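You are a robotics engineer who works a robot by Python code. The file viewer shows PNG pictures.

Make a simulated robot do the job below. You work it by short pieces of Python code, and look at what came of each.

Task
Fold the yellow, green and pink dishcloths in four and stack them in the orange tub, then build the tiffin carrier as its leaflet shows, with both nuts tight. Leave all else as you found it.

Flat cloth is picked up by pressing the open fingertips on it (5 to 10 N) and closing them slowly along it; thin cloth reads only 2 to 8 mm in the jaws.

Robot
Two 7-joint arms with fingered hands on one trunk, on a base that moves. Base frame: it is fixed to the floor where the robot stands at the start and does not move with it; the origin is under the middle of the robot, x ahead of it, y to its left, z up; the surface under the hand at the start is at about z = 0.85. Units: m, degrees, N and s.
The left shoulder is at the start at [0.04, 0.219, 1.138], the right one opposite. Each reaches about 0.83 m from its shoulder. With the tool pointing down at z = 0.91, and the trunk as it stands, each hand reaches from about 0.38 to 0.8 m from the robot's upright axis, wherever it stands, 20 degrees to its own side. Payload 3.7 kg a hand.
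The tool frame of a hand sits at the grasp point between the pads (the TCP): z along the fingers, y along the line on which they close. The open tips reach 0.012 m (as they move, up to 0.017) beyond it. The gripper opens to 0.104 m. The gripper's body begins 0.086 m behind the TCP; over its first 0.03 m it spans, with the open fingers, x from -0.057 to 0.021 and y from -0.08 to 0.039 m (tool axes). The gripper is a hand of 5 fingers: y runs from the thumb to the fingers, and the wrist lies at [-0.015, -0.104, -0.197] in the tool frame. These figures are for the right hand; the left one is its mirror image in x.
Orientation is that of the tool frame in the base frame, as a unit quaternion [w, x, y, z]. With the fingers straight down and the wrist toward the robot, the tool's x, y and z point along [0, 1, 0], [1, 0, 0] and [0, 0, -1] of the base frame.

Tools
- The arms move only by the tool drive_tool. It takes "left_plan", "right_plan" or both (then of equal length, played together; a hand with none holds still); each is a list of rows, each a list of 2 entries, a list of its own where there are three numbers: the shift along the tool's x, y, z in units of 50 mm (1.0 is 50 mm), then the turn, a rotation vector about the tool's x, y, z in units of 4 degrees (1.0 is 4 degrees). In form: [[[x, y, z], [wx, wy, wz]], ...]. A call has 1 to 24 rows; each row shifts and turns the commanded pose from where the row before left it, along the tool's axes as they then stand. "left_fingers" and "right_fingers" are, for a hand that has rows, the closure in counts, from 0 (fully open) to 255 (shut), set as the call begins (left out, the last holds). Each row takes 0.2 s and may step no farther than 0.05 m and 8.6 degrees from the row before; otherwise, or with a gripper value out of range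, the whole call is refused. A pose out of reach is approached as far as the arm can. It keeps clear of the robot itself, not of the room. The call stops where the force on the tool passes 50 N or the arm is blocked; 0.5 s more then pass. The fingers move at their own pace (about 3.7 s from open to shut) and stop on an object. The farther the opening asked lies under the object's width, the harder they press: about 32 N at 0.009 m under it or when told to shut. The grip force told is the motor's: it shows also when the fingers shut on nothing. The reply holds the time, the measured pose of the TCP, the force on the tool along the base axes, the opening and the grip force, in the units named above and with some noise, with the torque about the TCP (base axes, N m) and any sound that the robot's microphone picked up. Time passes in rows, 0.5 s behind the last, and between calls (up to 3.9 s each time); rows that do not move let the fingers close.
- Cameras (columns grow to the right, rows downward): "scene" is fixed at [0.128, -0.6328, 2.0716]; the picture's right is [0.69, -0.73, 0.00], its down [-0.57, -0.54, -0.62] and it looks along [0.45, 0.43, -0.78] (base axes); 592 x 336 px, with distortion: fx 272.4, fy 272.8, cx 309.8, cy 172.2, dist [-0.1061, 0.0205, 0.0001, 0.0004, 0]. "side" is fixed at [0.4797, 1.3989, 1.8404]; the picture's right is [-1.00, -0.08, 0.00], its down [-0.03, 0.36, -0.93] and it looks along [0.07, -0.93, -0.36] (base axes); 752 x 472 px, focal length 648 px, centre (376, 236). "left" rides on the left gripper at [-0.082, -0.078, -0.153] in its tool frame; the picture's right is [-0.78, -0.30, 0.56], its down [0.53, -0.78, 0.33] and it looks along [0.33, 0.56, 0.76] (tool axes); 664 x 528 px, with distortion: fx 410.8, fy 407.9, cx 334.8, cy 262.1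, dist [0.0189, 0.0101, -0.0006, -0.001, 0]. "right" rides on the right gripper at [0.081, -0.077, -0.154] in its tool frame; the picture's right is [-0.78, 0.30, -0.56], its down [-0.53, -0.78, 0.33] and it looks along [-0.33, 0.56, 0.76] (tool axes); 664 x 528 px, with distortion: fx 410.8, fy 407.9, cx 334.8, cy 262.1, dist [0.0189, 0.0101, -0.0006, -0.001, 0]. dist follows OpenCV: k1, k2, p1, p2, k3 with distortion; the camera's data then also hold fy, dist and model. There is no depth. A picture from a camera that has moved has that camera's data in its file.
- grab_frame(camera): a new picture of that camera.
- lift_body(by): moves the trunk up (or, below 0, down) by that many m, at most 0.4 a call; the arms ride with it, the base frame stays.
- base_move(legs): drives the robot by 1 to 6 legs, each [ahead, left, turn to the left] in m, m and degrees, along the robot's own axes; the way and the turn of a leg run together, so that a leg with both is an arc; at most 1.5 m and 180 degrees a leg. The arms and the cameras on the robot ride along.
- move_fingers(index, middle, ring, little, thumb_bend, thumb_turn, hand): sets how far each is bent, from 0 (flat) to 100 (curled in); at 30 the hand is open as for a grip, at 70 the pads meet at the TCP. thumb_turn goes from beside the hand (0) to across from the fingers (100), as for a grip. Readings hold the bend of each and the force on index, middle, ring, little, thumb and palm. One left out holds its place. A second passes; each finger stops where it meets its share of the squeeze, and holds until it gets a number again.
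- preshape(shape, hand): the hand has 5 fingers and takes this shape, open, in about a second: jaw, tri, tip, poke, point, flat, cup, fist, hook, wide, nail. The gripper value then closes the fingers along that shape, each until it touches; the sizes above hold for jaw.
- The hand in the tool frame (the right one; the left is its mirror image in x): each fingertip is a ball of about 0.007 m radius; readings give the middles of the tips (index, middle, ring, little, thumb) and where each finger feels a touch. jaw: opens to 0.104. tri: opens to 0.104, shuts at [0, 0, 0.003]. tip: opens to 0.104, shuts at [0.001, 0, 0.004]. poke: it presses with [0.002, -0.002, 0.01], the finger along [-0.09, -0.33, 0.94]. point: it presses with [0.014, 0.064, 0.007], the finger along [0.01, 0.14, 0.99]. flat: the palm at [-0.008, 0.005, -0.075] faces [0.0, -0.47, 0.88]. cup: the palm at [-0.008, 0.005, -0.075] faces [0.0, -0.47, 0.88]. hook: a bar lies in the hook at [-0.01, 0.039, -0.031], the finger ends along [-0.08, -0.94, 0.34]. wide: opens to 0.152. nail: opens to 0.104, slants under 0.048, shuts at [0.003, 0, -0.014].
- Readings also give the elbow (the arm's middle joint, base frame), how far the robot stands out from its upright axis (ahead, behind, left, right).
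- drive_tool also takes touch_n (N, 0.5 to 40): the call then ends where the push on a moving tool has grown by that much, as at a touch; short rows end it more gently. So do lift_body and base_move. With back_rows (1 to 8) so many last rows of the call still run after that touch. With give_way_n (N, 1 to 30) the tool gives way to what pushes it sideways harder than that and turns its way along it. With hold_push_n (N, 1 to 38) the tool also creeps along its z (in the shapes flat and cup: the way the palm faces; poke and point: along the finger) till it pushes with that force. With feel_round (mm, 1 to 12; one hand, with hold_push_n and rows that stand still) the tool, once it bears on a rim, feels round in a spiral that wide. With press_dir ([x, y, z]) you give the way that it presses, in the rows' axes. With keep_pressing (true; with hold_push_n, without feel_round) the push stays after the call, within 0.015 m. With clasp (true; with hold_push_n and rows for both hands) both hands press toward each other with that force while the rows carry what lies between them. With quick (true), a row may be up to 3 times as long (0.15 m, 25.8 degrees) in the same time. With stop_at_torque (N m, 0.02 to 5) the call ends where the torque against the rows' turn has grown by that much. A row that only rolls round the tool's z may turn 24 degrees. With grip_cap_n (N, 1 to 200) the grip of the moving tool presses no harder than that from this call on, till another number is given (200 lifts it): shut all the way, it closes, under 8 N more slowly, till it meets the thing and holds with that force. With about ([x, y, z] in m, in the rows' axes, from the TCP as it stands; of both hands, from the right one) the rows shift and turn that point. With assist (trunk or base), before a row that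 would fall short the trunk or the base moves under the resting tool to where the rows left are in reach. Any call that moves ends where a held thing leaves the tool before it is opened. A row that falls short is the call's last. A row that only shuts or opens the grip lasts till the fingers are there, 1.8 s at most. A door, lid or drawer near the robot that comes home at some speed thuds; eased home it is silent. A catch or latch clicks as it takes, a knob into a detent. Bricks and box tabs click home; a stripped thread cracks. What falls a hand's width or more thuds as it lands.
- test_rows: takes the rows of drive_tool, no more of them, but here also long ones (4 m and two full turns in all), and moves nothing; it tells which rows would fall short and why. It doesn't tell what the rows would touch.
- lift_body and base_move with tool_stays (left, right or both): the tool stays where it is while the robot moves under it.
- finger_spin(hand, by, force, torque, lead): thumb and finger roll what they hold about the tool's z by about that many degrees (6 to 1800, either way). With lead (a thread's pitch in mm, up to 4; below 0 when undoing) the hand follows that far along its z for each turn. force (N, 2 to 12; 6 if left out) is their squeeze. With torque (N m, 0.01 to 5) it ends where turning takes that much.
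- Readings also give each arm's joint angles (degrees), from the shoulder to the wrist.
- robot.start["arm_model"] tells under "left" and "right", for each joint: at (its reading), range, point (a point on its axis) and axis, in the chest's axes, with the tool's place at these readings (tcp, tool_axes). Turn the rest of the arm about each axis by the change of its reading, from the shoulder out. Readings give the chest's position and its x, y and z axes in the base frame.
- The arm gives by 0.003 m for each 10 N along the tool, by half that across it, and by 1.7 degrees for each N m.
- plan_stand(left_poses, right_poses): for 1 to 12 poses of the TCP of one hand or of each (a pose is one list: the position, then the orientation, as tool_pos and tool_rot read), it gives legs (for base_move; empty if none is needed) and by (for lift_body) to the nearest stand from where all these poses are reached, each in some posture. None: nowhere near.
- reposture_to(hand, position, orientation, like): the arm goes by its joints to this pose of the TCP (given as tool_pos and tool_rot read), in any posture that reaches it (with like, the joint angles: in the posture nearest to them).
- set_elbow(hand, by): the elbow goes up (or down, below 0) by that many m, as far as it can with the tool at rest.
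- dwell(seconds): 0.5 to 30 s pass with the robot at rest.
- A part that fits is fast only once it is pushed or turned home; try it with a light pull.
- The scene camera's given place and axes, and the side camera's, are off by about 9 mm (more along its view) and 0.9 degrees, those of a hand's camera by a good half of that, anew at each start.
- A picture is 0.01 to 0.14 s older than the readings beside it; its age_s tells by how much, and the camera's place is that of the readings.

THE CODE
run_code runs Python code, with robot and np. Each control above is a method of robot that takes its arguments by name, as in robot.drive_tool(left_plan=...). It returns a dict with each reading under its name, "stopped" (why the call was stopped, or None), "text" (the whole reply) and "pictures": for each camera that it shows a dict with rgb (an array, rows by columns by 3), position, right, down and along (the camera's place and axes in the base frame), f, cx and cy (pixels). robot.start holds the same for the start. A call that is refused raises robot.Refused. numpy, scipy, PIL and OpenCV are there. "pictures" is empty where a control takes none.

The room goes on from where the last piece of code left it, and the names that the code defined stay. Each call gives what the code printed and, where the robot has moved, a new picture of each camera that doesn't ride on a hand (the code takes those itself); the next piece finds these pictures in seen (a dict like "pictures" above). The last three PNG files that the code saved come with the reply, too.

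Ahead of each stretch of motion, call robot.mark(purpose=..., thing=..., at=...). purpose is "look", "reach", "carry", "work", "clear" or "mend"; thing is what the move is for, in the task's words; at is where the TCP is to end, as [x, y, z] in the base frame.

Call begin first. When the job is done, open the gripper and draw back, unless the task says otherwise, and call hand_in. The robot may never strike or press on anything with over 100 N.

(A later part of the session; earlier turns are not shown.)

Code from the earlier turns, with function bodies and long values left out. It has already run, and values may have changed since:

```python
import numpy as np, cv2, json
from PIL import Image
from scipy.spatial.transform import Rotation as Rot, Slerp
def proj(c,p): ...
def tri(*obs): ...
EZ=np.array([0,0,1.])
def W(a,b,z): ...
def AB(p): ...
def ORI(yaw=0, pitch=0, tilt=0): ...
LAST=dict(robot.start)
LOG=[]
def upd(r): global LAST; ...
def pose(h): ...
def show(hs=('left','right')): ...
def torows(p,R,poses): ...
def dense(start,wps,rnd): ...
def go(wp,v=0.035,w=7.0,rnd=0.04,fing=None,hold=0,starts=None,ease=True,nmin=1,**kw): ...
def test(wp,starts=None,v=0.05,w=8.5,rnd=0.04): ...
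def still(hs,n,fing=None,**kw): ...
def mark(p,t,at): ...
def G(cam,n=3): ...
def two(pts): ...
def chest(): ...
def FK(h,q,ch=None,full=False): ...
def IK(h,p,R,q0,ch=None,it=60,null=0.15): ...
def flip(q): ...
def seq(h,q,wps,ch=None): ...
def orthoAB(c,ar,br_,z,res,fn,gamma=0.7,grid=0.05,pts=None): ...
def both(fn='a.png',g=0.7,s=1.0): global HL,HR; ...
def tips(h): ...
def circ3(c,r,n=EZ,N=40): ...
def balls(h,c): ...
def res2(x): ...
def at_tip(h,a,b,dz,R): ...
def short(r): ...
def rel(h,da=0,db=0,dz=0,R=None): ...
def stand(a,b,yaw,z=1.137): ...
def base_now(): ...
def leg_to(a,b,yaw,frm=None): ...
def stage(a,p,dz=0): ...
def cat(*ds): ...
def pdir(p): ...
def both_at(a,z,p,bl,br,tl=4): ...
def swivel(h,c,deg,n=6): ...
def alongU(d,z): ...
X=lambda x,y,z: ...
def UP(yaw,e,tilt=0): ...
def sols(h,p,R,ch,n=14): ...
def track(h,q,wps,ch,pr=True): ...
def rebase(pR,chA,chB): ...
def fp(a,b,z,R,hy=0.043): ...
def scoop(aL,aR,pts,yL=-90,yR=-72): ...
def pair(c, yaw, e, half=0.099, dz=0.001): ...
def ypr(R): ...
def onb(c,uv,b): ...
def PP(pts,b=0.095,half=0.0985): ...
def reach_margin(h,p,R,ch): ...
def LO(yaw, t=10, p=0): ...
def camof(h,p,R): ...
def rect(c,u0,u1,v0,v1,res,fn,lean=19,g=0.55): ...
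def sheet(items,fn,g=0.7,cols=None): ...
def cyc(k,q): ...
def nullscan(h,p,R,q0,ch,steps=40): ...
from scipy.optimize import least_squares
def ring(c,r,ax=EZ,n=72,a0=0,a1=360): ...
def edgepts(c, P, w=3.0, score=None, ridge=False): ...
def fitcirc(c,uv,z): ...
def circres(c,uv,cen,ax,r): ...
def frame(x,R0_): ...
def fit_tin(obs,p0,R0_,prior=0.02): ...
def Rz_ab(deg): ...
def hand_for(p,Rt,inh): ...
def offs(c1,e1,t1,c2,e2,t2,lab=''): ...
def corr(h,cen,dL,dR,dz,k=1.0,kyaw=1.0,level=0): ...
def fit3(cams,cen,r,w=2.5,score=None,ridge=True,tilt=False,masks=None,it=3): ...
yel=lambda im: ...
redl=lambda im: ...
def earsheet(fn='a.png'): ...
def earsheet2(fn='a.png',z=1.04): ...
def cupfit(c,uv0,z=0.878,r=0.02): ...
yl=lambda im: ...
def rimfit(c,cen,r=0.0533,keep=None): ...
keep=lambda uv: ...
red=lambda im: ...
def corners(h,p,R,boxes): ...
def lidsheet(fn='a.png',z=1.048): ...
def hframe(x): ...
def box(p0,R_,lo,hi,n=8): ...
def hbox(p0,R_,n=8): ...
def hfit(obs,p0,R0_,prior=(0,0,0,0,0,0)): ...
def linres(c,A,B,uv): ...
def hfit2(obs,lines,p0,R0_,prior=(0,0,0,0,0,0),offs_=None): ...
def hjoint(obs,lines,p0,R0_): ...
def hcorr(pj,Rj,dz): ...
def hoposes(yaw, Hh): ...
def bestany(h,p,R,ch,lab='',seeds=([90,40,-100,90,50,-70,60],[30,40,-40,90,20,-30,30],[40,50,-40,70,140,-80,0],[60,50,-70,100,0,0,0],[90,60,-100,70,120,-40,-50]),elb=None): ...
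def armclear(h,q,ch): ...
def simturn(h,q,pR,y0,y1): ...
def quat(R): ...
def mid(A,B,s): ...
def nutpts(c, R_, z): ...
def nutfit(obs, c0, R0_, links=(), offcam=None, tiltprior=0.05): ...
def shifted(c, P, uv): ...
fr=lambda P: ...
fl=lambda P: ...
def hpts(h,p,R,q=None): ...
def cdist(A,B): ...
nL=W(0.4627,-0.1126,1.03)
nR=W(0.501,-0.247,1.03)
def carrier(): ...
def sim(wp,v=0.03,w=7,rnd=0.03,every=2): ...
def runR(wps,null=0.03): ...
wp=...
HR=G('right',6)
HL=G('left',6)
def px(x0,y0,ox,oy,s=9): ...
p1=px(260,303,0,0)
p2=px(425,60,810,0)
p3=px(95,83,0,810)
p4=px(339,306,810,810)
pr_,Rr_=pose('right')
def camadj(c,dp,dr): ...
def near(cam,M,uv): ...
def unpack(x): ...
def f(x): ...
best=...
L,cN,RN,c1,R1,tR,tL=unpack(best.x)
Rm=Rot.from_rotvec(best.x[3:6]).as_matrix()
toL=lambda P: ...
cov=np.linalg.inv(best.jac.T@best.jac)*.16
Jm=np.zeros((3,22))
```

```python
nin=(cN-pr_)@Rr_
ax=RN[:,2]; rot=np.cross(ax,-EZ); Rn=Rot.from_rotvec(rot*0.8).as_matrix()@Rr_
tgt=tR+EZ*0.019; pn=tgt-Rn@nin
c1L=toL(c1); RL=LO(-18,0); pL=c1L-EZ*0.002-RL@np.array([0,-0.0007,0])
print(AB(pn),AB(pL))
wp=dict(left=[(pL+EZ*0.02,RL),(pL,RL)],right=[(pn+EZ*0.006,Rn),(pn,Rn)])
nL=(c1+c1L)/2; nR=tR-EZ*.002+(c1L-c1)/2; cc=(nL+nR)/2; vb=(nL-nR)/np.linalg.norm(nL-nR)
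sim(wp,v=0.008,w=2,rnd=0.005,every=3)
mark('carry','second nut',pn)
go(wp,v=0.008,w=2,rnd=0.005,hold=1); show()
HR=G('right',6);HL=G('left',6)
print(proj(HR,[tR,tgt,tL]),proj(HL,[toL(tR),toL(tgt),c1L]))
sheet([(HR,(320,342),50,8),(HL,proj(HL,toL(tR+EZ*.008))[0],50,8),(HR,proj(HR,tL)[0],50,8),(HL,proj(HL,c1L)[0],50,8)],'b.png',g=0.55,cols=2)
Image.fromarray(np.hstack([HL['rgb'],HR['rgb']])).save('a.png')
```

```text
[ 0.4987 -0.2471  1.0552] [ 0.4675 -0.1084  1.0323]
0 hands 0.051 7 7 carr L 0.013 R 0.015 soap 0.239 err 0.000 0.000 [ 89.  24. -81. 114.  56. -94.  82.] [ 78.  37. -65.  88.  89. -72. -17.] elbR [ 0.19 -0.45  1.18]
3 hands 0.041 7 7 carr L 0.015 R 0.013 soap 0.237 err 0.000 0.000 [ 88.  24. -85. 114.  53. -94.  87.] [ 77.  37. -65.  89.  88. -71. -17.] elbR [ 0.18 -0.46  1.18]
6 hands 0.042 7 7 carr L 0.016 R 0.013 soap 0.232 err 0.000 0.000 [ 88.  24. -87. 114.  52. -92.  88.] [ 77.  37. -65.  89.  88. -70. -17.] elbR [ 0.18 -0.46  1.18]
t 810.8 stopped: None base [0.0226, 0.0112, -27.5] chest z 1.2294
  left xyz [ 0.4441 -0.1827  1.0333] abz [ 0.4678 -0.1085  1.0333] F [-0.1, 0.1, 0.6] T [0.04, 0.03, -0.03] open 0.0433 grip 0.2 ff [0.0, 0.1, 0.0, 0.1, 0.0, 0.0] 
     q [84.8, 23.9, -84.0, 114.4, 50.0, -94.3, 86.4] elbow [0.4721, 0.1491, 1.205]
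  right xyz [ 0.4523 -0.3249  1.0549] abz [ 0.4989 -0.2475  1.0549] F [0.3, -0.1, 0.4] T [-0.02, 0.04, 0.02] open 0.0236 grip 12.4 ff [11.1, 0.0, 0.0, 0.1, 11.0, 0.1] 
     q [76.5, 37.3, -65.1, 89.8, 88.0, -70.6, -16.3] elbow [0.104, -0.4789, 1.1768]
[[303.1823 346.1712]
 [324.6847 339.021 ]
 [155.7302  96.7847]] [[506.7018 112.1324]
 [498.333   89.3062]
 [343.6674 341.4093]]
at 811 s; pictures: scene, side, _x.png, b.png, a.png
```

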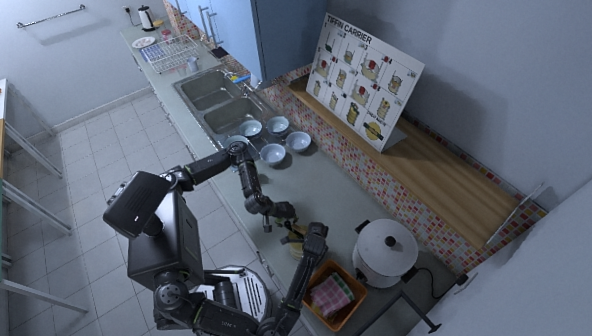

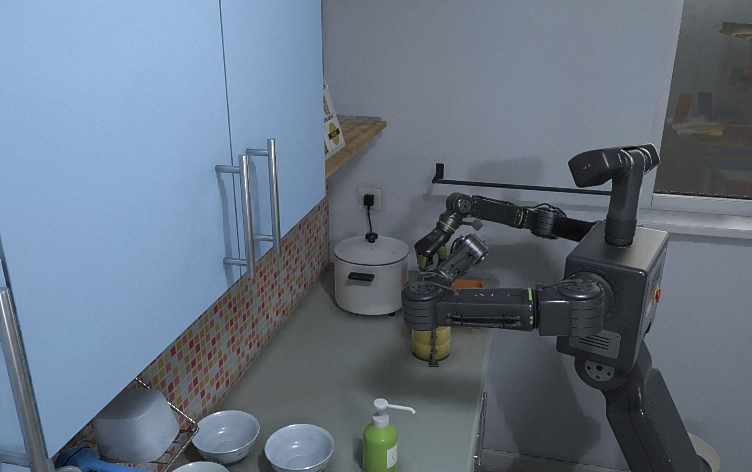

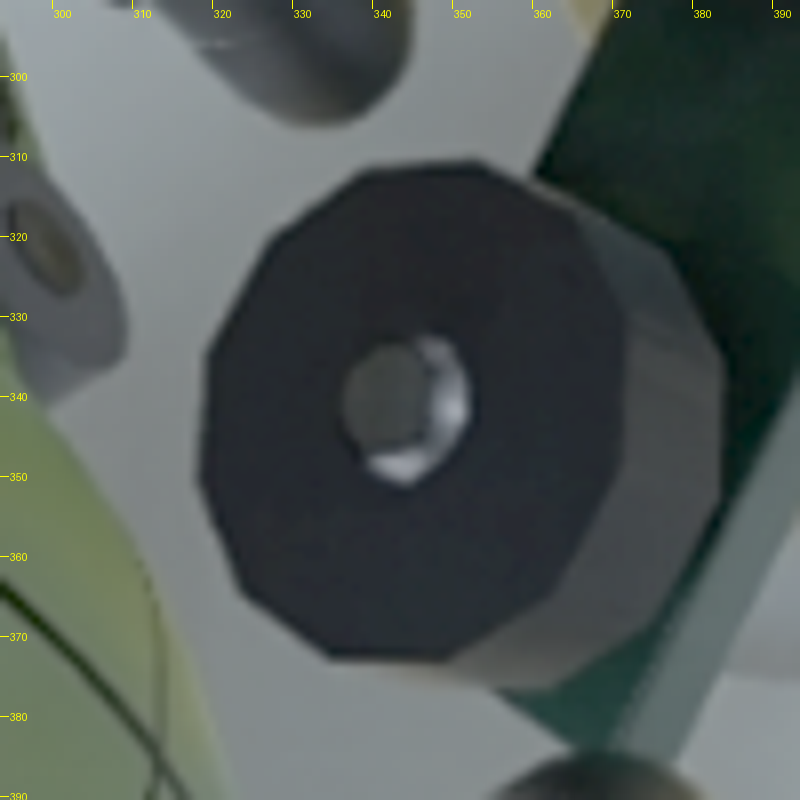

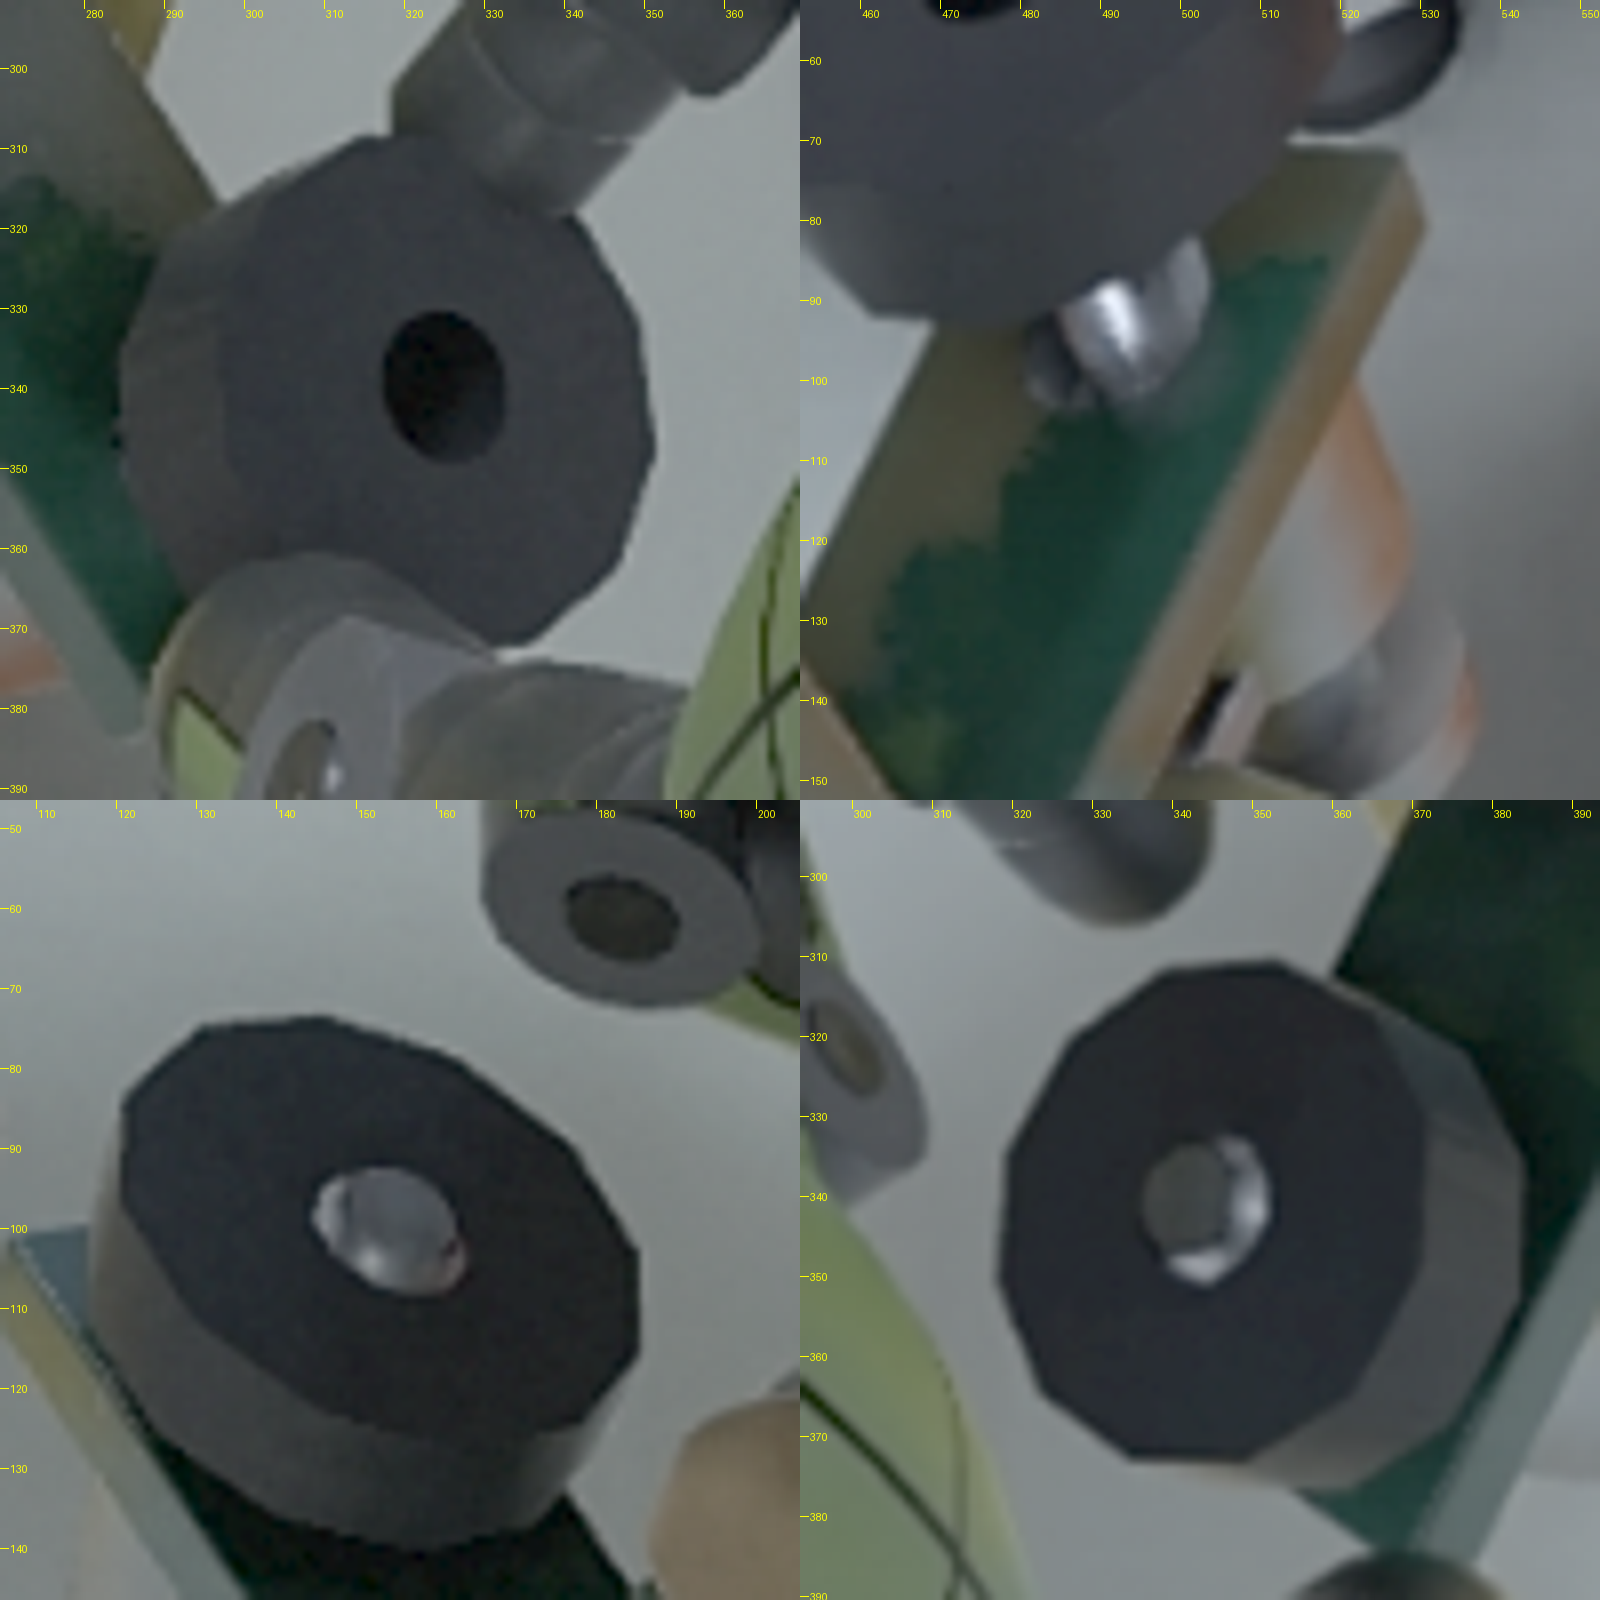

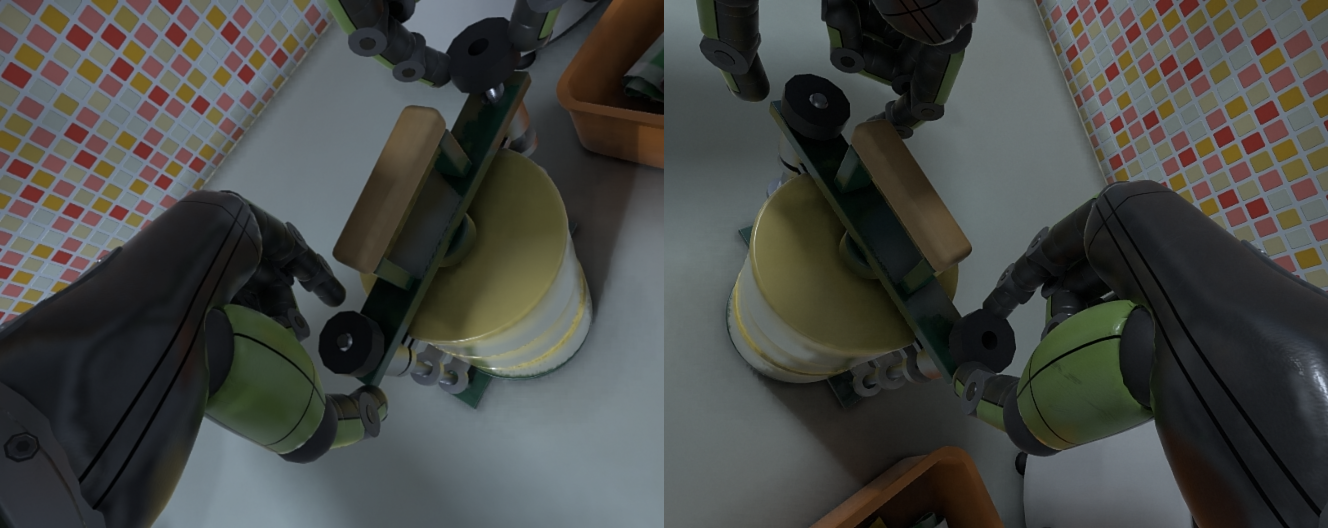

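```python
p,R=pose('right'); pt=pn.copy(); pt[2]=1.0365
mark('carry','second nut',pt)
go(dict(right=[(pt,Rn)]),v=0.001,w=1,touch_n=2.0); show(); print(LAST['right_fingertips'])
HR=G('right',4);HL=G('left',4)
sheet([(HR,(320,342),50,8),(HL,(490,75),50,8)],'b.png',g=0.55,cols=2)
```

```text
STOP stopped in row 20 (right hand): the force on the tool changed by as much as was asked; the commanded pose now lies on the row's line, as far along as the tool got
t 815.3 stopped: stopped in row 20 (right hand): the force on the tool changed by as much as was asked; the commanded pose now lies on the row's line, as far along as the tool got base [0.0226, 0.0112, -27.5] chest z 1.2294
  left xyz [ 0.444  -0.1826  1.0334] abz [ 0.4677 -0.1084  1.0334] F [-0.4, 0.3, 0.6] T [0.01, -0.01, -0.03] open 0.0433 grip 0.0 ff [0.1, 0.0, 0.1, 0.1, 0.0, 0.0] 
     q [84.8, 23.9, -84.0, 114.3, 50.0, -94.3, 86.4] elbow [0.471, 0.149, 1.2051]
  right xyz [ 0.4525 -0.3252  1.0375] abz [ 0.4991 -0.2478  1.0375] F [-0.3, 0.9, 1.5] T [-0.04, 0.03, 0.01] open 0.0238 grip 12.2 ff [11.1, 0.1, 0.0, 0.0, 11.0, 0.0] 
     q [74.5, 37.6, -65.6, 90.2, 86.6, -68.7, -16.9] elbow [0.1009, -0.4792, 1.168]
[[0.0007, 0.0191, 0.0032], [-0.0074, -0.0023, -0.0586], [-0.0251, -0.0036, -0.0643], [-0.0364, -0.0059, -0.071], [0.0007, -0.0187, 0.0032]]
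at 815 s; pictures: scene, side, _x.png, b.png
```

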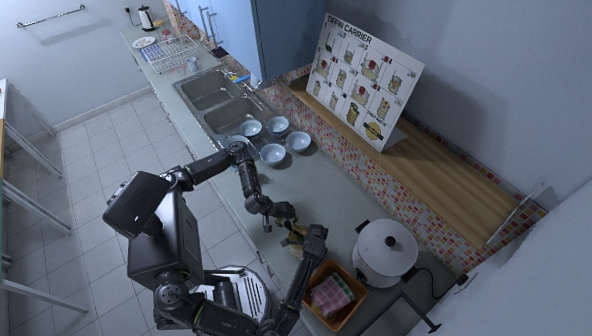

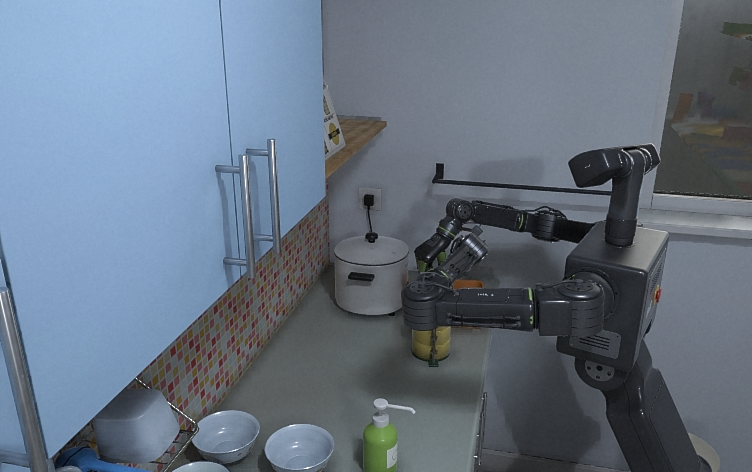

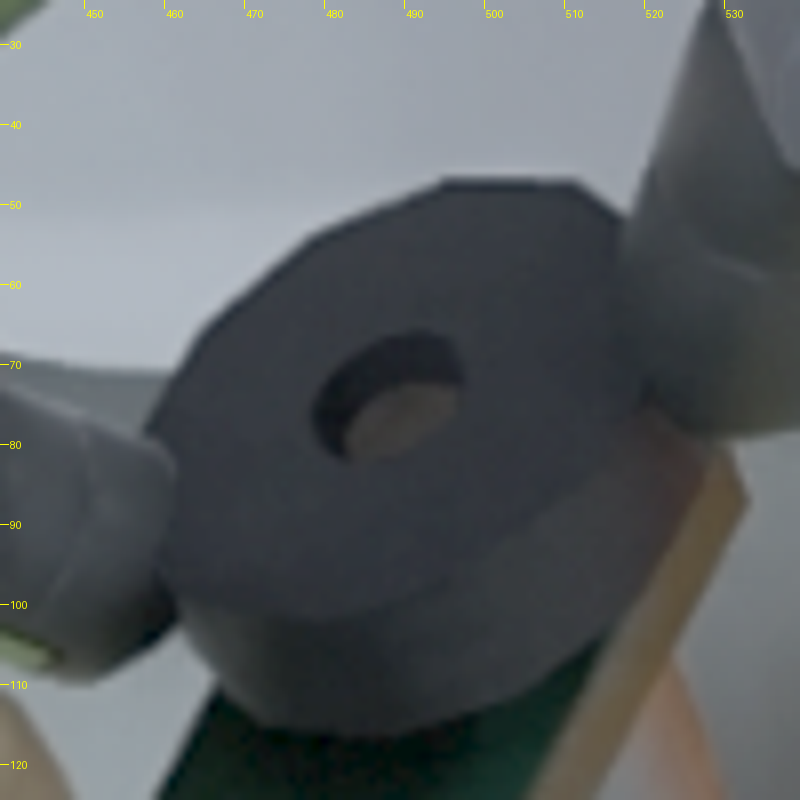

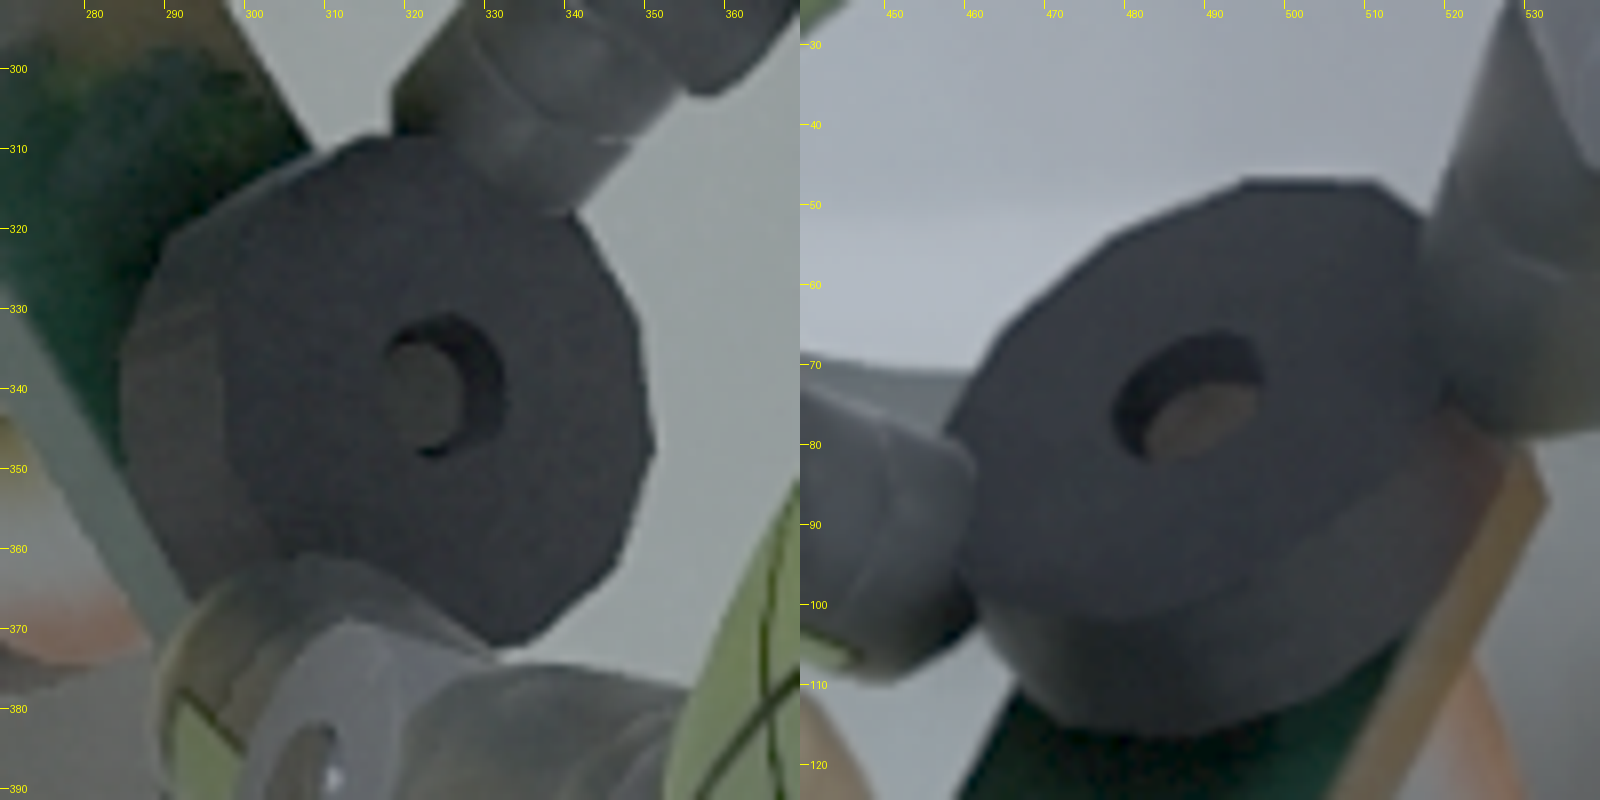

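```python
mark('reach','first nut (to steady the tiffin carrier)',pose('left')[0])
still('left',7,dict(left=255),grip_cap_n=12); show(); print(LAST['left_fingertips'])
HR=G('right',4);HL=G('left',4)
sheet([(HR,(320,342),50,8),(HL,(344,342),50,8)],'b.png',g=0.55,cols=2)
for r in LOG:
    if r['clock'] in (733.1,763.7,779.5): print(r['text'][:420],'\n')
```

```text
t 818.0 stopped: None base [0.0226, 0.0112, -27.5] chest z 1.2294
  left xyz [ 0.4441 -0.1827  1.0332] abz [ 0.4678 -0.1085  1.0332] F [0.5, 1.3, 0.7] T [0.03, 0.02, -0.02] open 0.0217 grip 12.2 ff [11.3, 0.0, 0.1, 0.0, 11.2, 0.1] 
     q [84.8, 23.9, -84.0, 114.4, 49.9, -94.3, 86.5] elbow [0.4721, 0.149, 1.2051]
  right xyz [ 0.4527 -0.3248  1.0375] abz [ 0.4992 -0.2474  1.0375] F [0.1, -1.9, 1.4] T [-0.02, 0.04, 0.04] open 0.0238 grip 11.8 ff [10.2, 0.1, 0.0, 0.0, 11.6, 0.1] 
     q [74.6, 37.5, -65.6, 90.3, 86.5, -68.7, -16.8] elbow [0.1011, -0.4781, 1.1679]
[[-0.0012, 0.0159, 0.0038], [0.0081, -0.0028, -0.0591], [0.0249, -0.0057, -0.0662], [0.0361, -0.0063, -0.0702], [0.0001, -0.0212, 0.0024]]
clock: 733.1
left_tool_pos: [0.5231, -0.0864, 1.0708]
left_tool_rot: [0.144, 0.835, 0.258, -0.464]
left_ft_force: [0.2, 0.2, 0.4]
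left_ft_torque: [0.06, -0.03, -0.05]
left_opening: 0.0429
left_gripper_force: 0.1
left_shape: tip
left_bend: [52.0, 93.0, 95.0, 96.0, 53.0, 100.0]
left_finger forces: [0.0, 0.1, 0.0, 0.0, 0.0, 0.1]
left_fingertips: [[0.0, 0.0278, 0.0042], [0.0077, -0.0027, -0.0478], [0.0248, -0.0075, -0.05 

clock: 763.7
left_tool_pos: [0.5231, -0.0865, 1.0708]
left_tool_rot: [0.144, 0.835, 0.258, -0.464]
left_ft_force: [0.3, 0.5, 0.2]
left_mean force: [0.17, 0.32, 0.35]
left_ft_torque: [0.01, -0.01, -0.04]
left_opening: 0.0429
left_gripper_force: 0.0
left_shape: tip
left_bend: [52.0, 93.0, 95.0, 96.0, 53.0, 100.0]
left_finger forces: [0.0, 0.1, 0.0, 0.0, 0.1, 0.0]
left_fingertips: [[0.0, 0.0278, 0.0042], [0.0077, -0.002 

clock: 779.5
left_tool_pos: [0.523, -0.0864, 1.0709]
left_tool_rot: [0.144, 0.835, 0.258, -0.464]
left_ft_force: [0.0, 0.4, 0.1]
left_mean force: [0.06, 0.46, 0.31]
left_ft_torque: [0.02, -0.03, -0.02]
left_opening: 0.0429
left_gripper_force: 0.2
left_shape: tip
left_bend: [52.0, 93.0, 95.0, 96.0, 53.0, 100.0]
left_finger forces: [0.0, 0.0, 0.0, 0.0, 0.0, 0.1]
left_fingertips: [[0.0, 0.0278, 0.0042], [0.0077, -0.0027
at 818 s; pictures: scene, side, _x.png, b.png
```

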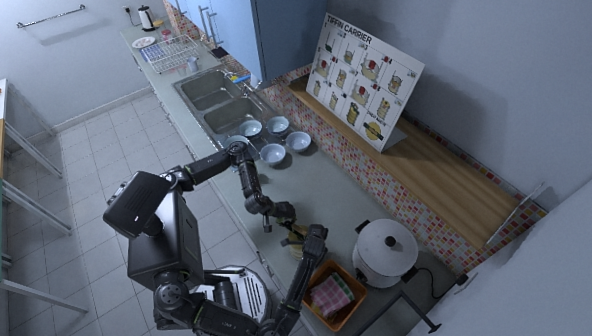

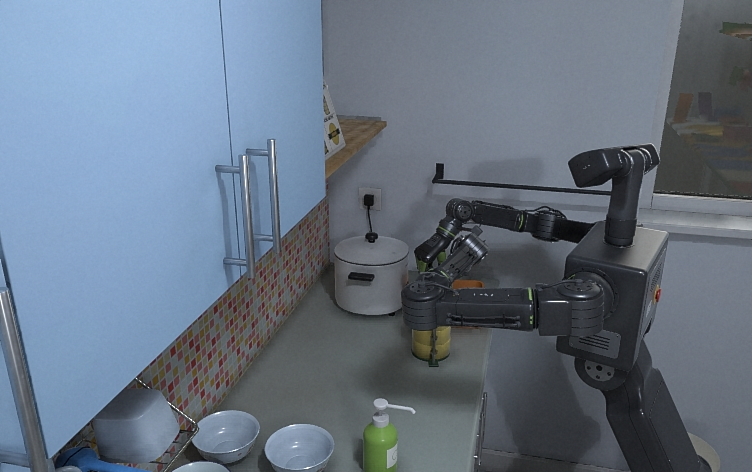

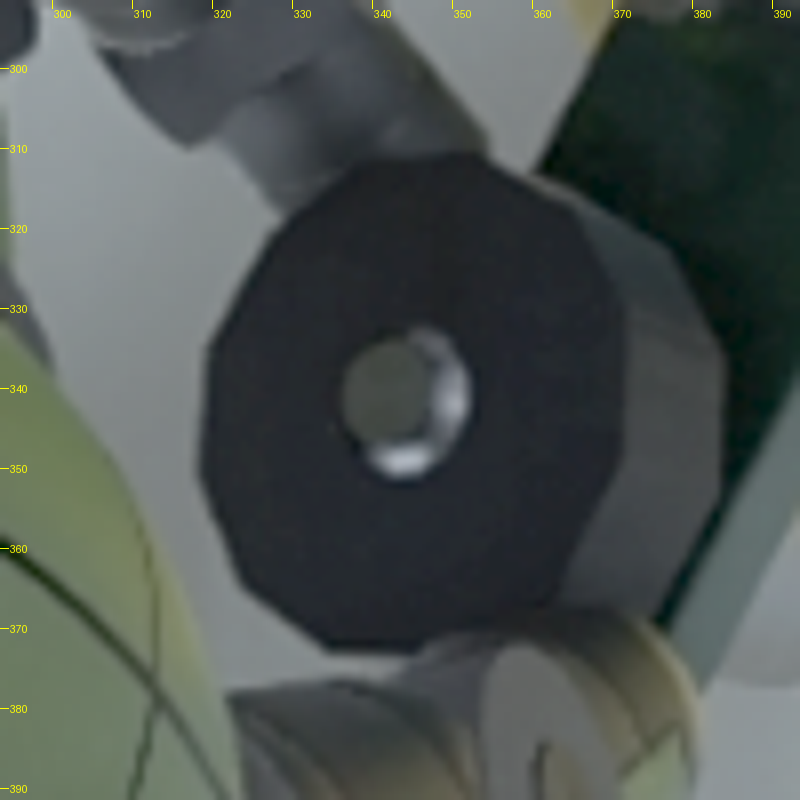

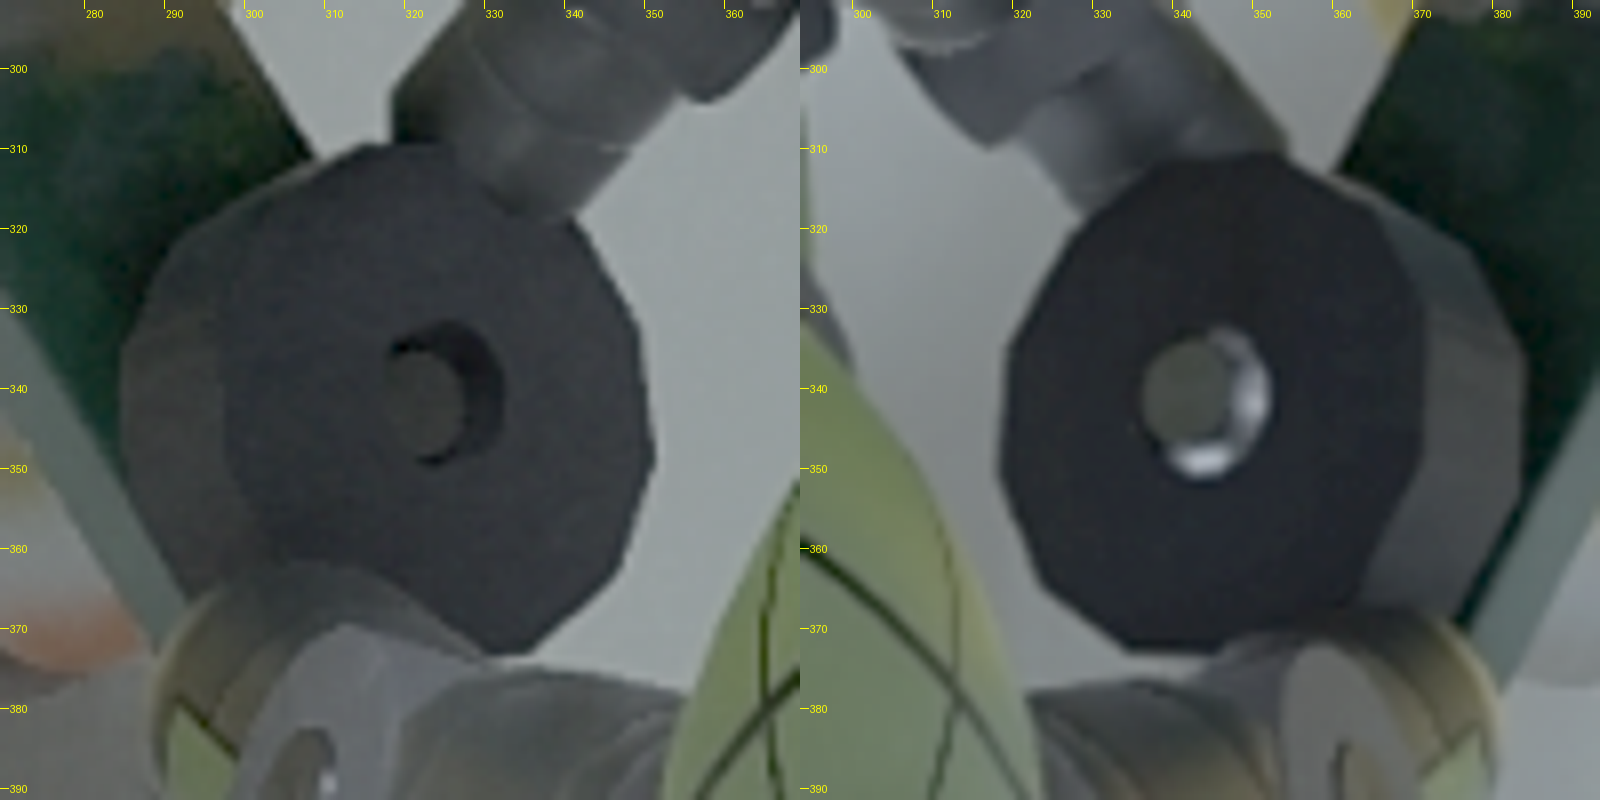

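```python
def extra(r):
    return [l for l in r['text'].split('\n') if not (l.startswith('left_') or l.startswith('right_') or l.startswith('chest') or l.startswith('robot'))]
for r in LOG:
    if r['clock'] in (733.1,763.7,779.5): print(extra(r))
mark('work','second nut',pose('right')[0]-EZ*0.005)
r=upd(robot.finger_spin(hand='right',by=1080,force=7,torque=0.1,lead=1.9)); print(extra(r)); show(); print(LAST['right_fingertips'])
HR=G('right',4);HL=G('left',4)
sheet([(HR,(320,342),50,8),(HL,(490,80),50,8)],'b.png',g=0.55,cols=2)
Image.fromarray(np.hstack([HL['rgb'],HR['rgb']])).save('a.png')
```

```text
['clock: 733.1', 'trunk travel left (down, up): [-0.468, 0.004]', 'stands out: [0.57, 0.29, 0.54, 0.4]', 'fingers rolled: 361.0', 'strokes: 10']
['clock: 763.7', 'trunk travel left (down, up): [-0.468, 0.004]', 'stands out: [0.57, 0.29, 0.54, 0.4]', 'fingers rolled: 543.0', 'strokes: 14']
['clock: 779.5', 'trunk travel left (down, up): [-0.468, 0.004]', 'stands out: [0.57, 0.29, 0.54, 0.4]', 'fingers rolled: 90.0', 'strokes: 3', 'stopped: the twist at the wrist rose to the torque asked for']
['clock: 922.2', 'trunk travel left (down, up): [-0.467, 0.004]', 'stands out: [0.6, 0.29, 0.39, 0.45]', 'fingers rolled: 1073.0', 'strokes: 29', 'stopped: it turns too hard, or the strokes slip, at about 0.00 N m']
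t 922.2 stopped: it turns too hard, or the strokes slip, at about 0.00 N m base [0.0226, 0.0112, -27.5] chest z 1.2294
  left xyz [ 0.4436 -0.1836  1.0333] abz [ 0.4674 -0.1095  1.0333] F [-1.6, -1.5, 1.1] T [0.0, 0.01, -0.2] open 0.0196 grip 11.9 ff [12.6, 0.0, 0.1, 0.1, 12.9, 0.1] 
     q [84.8, 24.0, -84.0, 114.4, 50.0, -94.1, 86.3] elbow [0.4721, 0.149, 1.2051]
  right xyz [ 0.4533 -0.3239  1.0317] abz [ 0.4997 -0.2464  1.0317] F [0.3, -0.1, 0.0] T [0.0, 0.02, 0.03] open 0.0443 grip 0.0 ff [0.0, 0.0, 0.1, 0.1, 0.1, 0.1] 
     q [71.8, 31.9, -59.1, 79.5, 94.7, -78.8, -43.0] elbow [0.1241, -0.4611, 1.153]
[[0.0006, 0.0292, 0.0045], [-0.0101, -0.0038, -0.0471], [-0.0251, -0.0069, -0.0551], [-0.0359, -0.0079, -0.0615], [-0.0002, -0.0302, 0.0031]]
at 922 s; pictures: scene, side, _x.png, b.png, a.png
```

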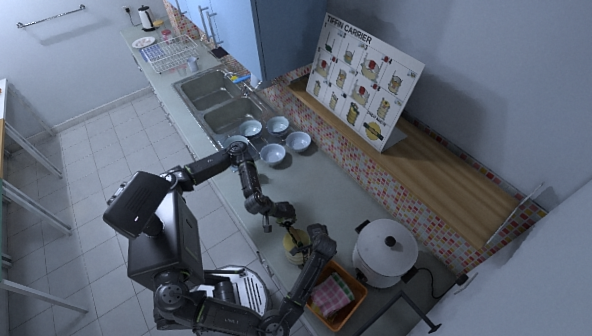

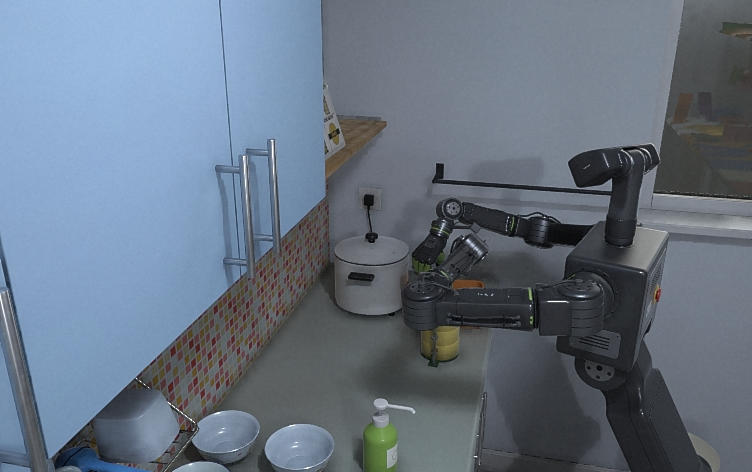

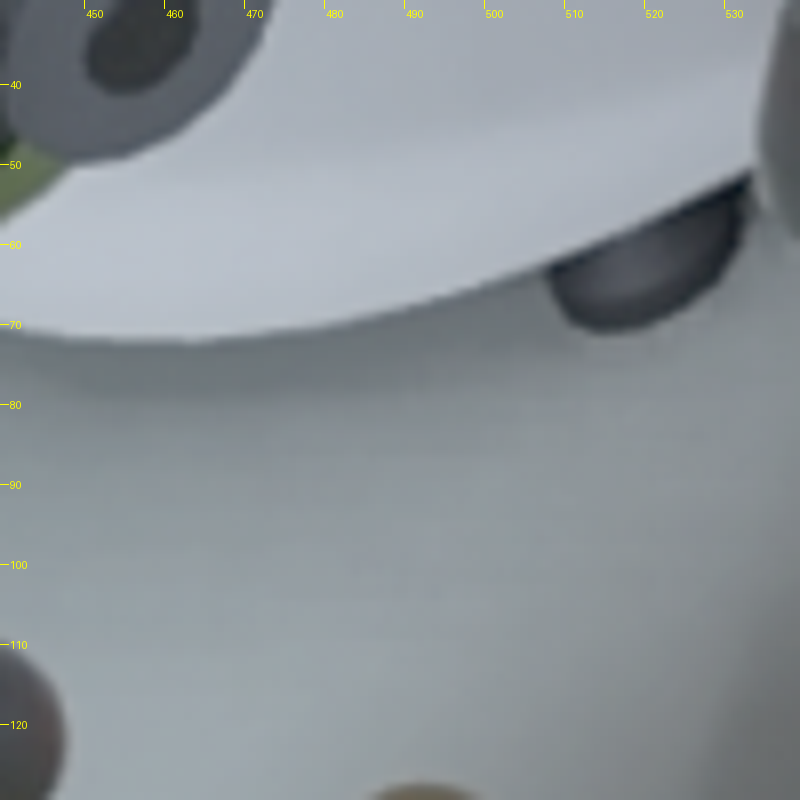

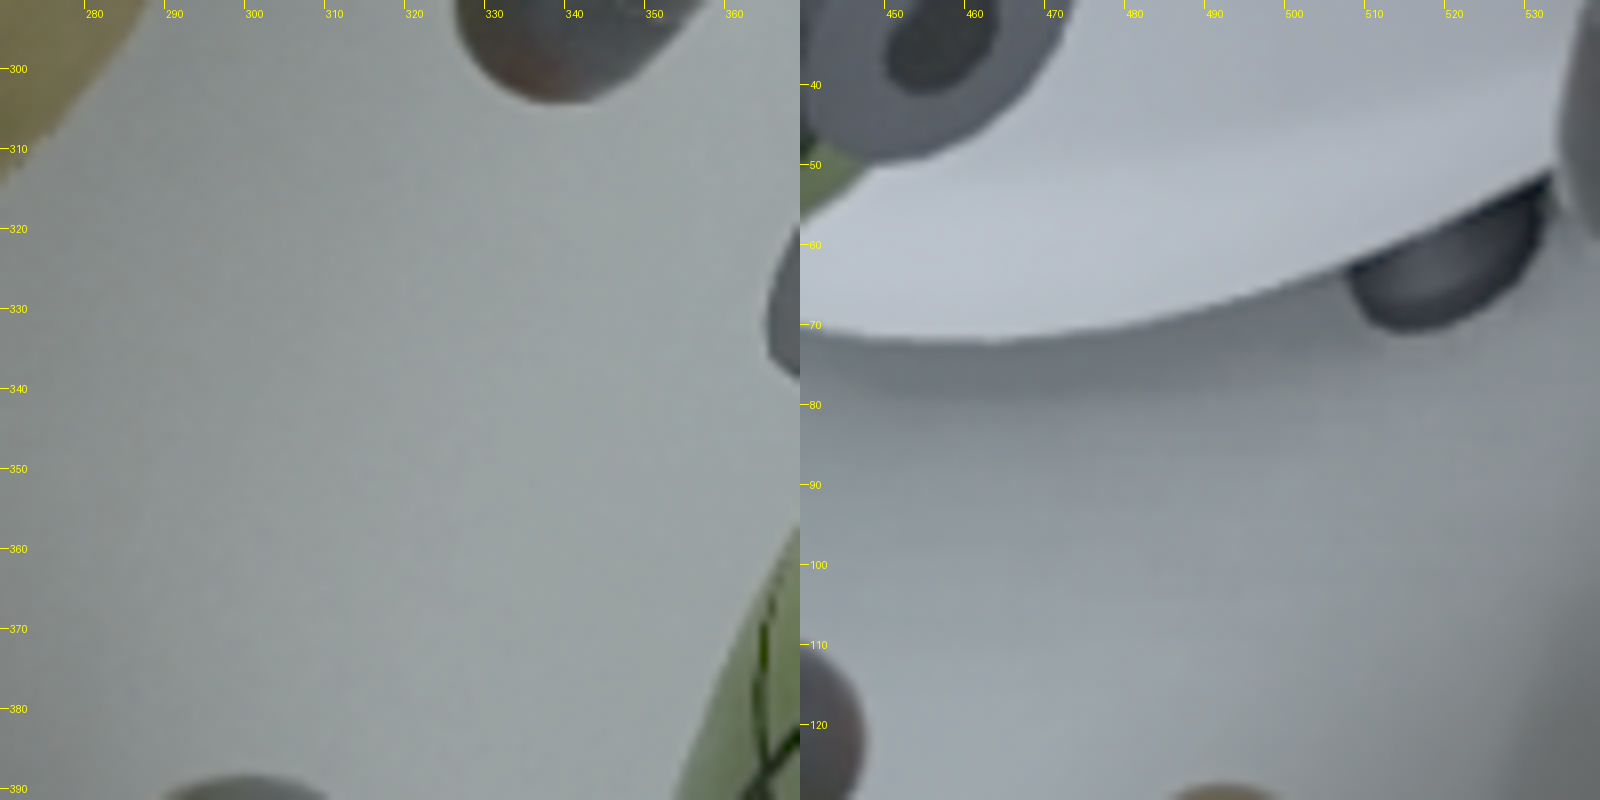

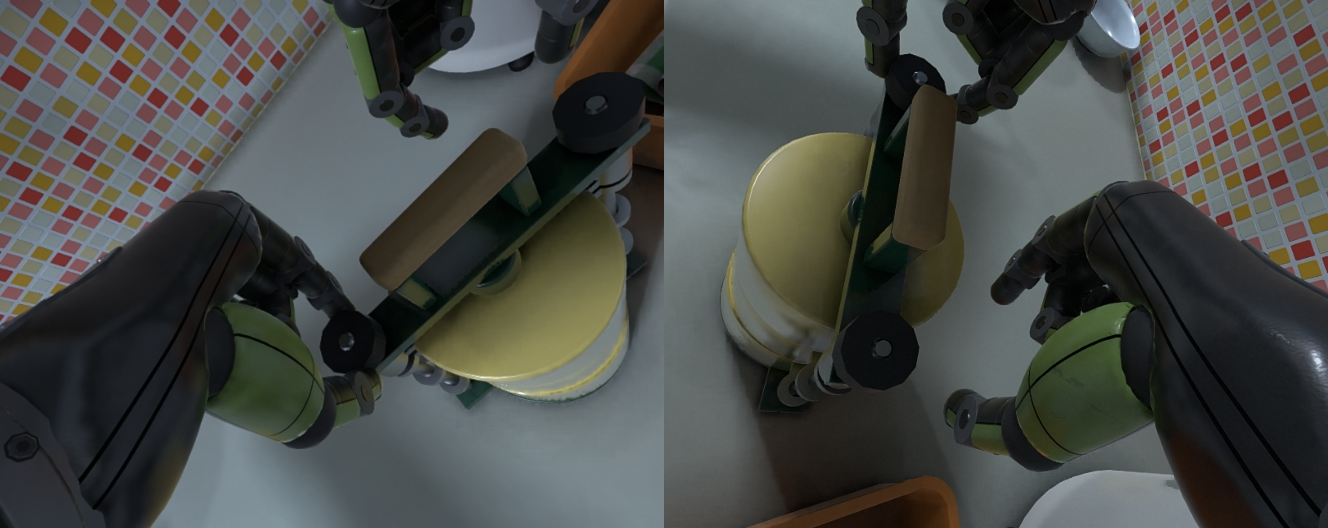

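```python
HR=G('right',6);HL=G('left',6)
sheet([(HR,(212,350),50,8),(HL,(598,112),50,8),(HR,(252,82),50,8),(HL,(350,342),50,8)],'b.png',g=0.5,cols=2)
print(ypr(pose('right')[1]),ypr(pose('left')[1]),LAST['left_fingertips'])
```

```text
(array([0.4 , 0.92, 0.  ]), array([ 0.02, -0.01, -1.  ])) (array([ 0.95, -0.32,  0.  ]), array([ 0.,  0., -1.])) [[-0.0012, 0.0159, 0.0038], [0.0083, -0.0022, -0.0581], [0.0252, -0.0051, -0.0659], [0.0361, -0.0063, -0.0702], [0.0001, -0.0212, 0.0024]]
at 922 s; pictures: _x.png, b.png
```

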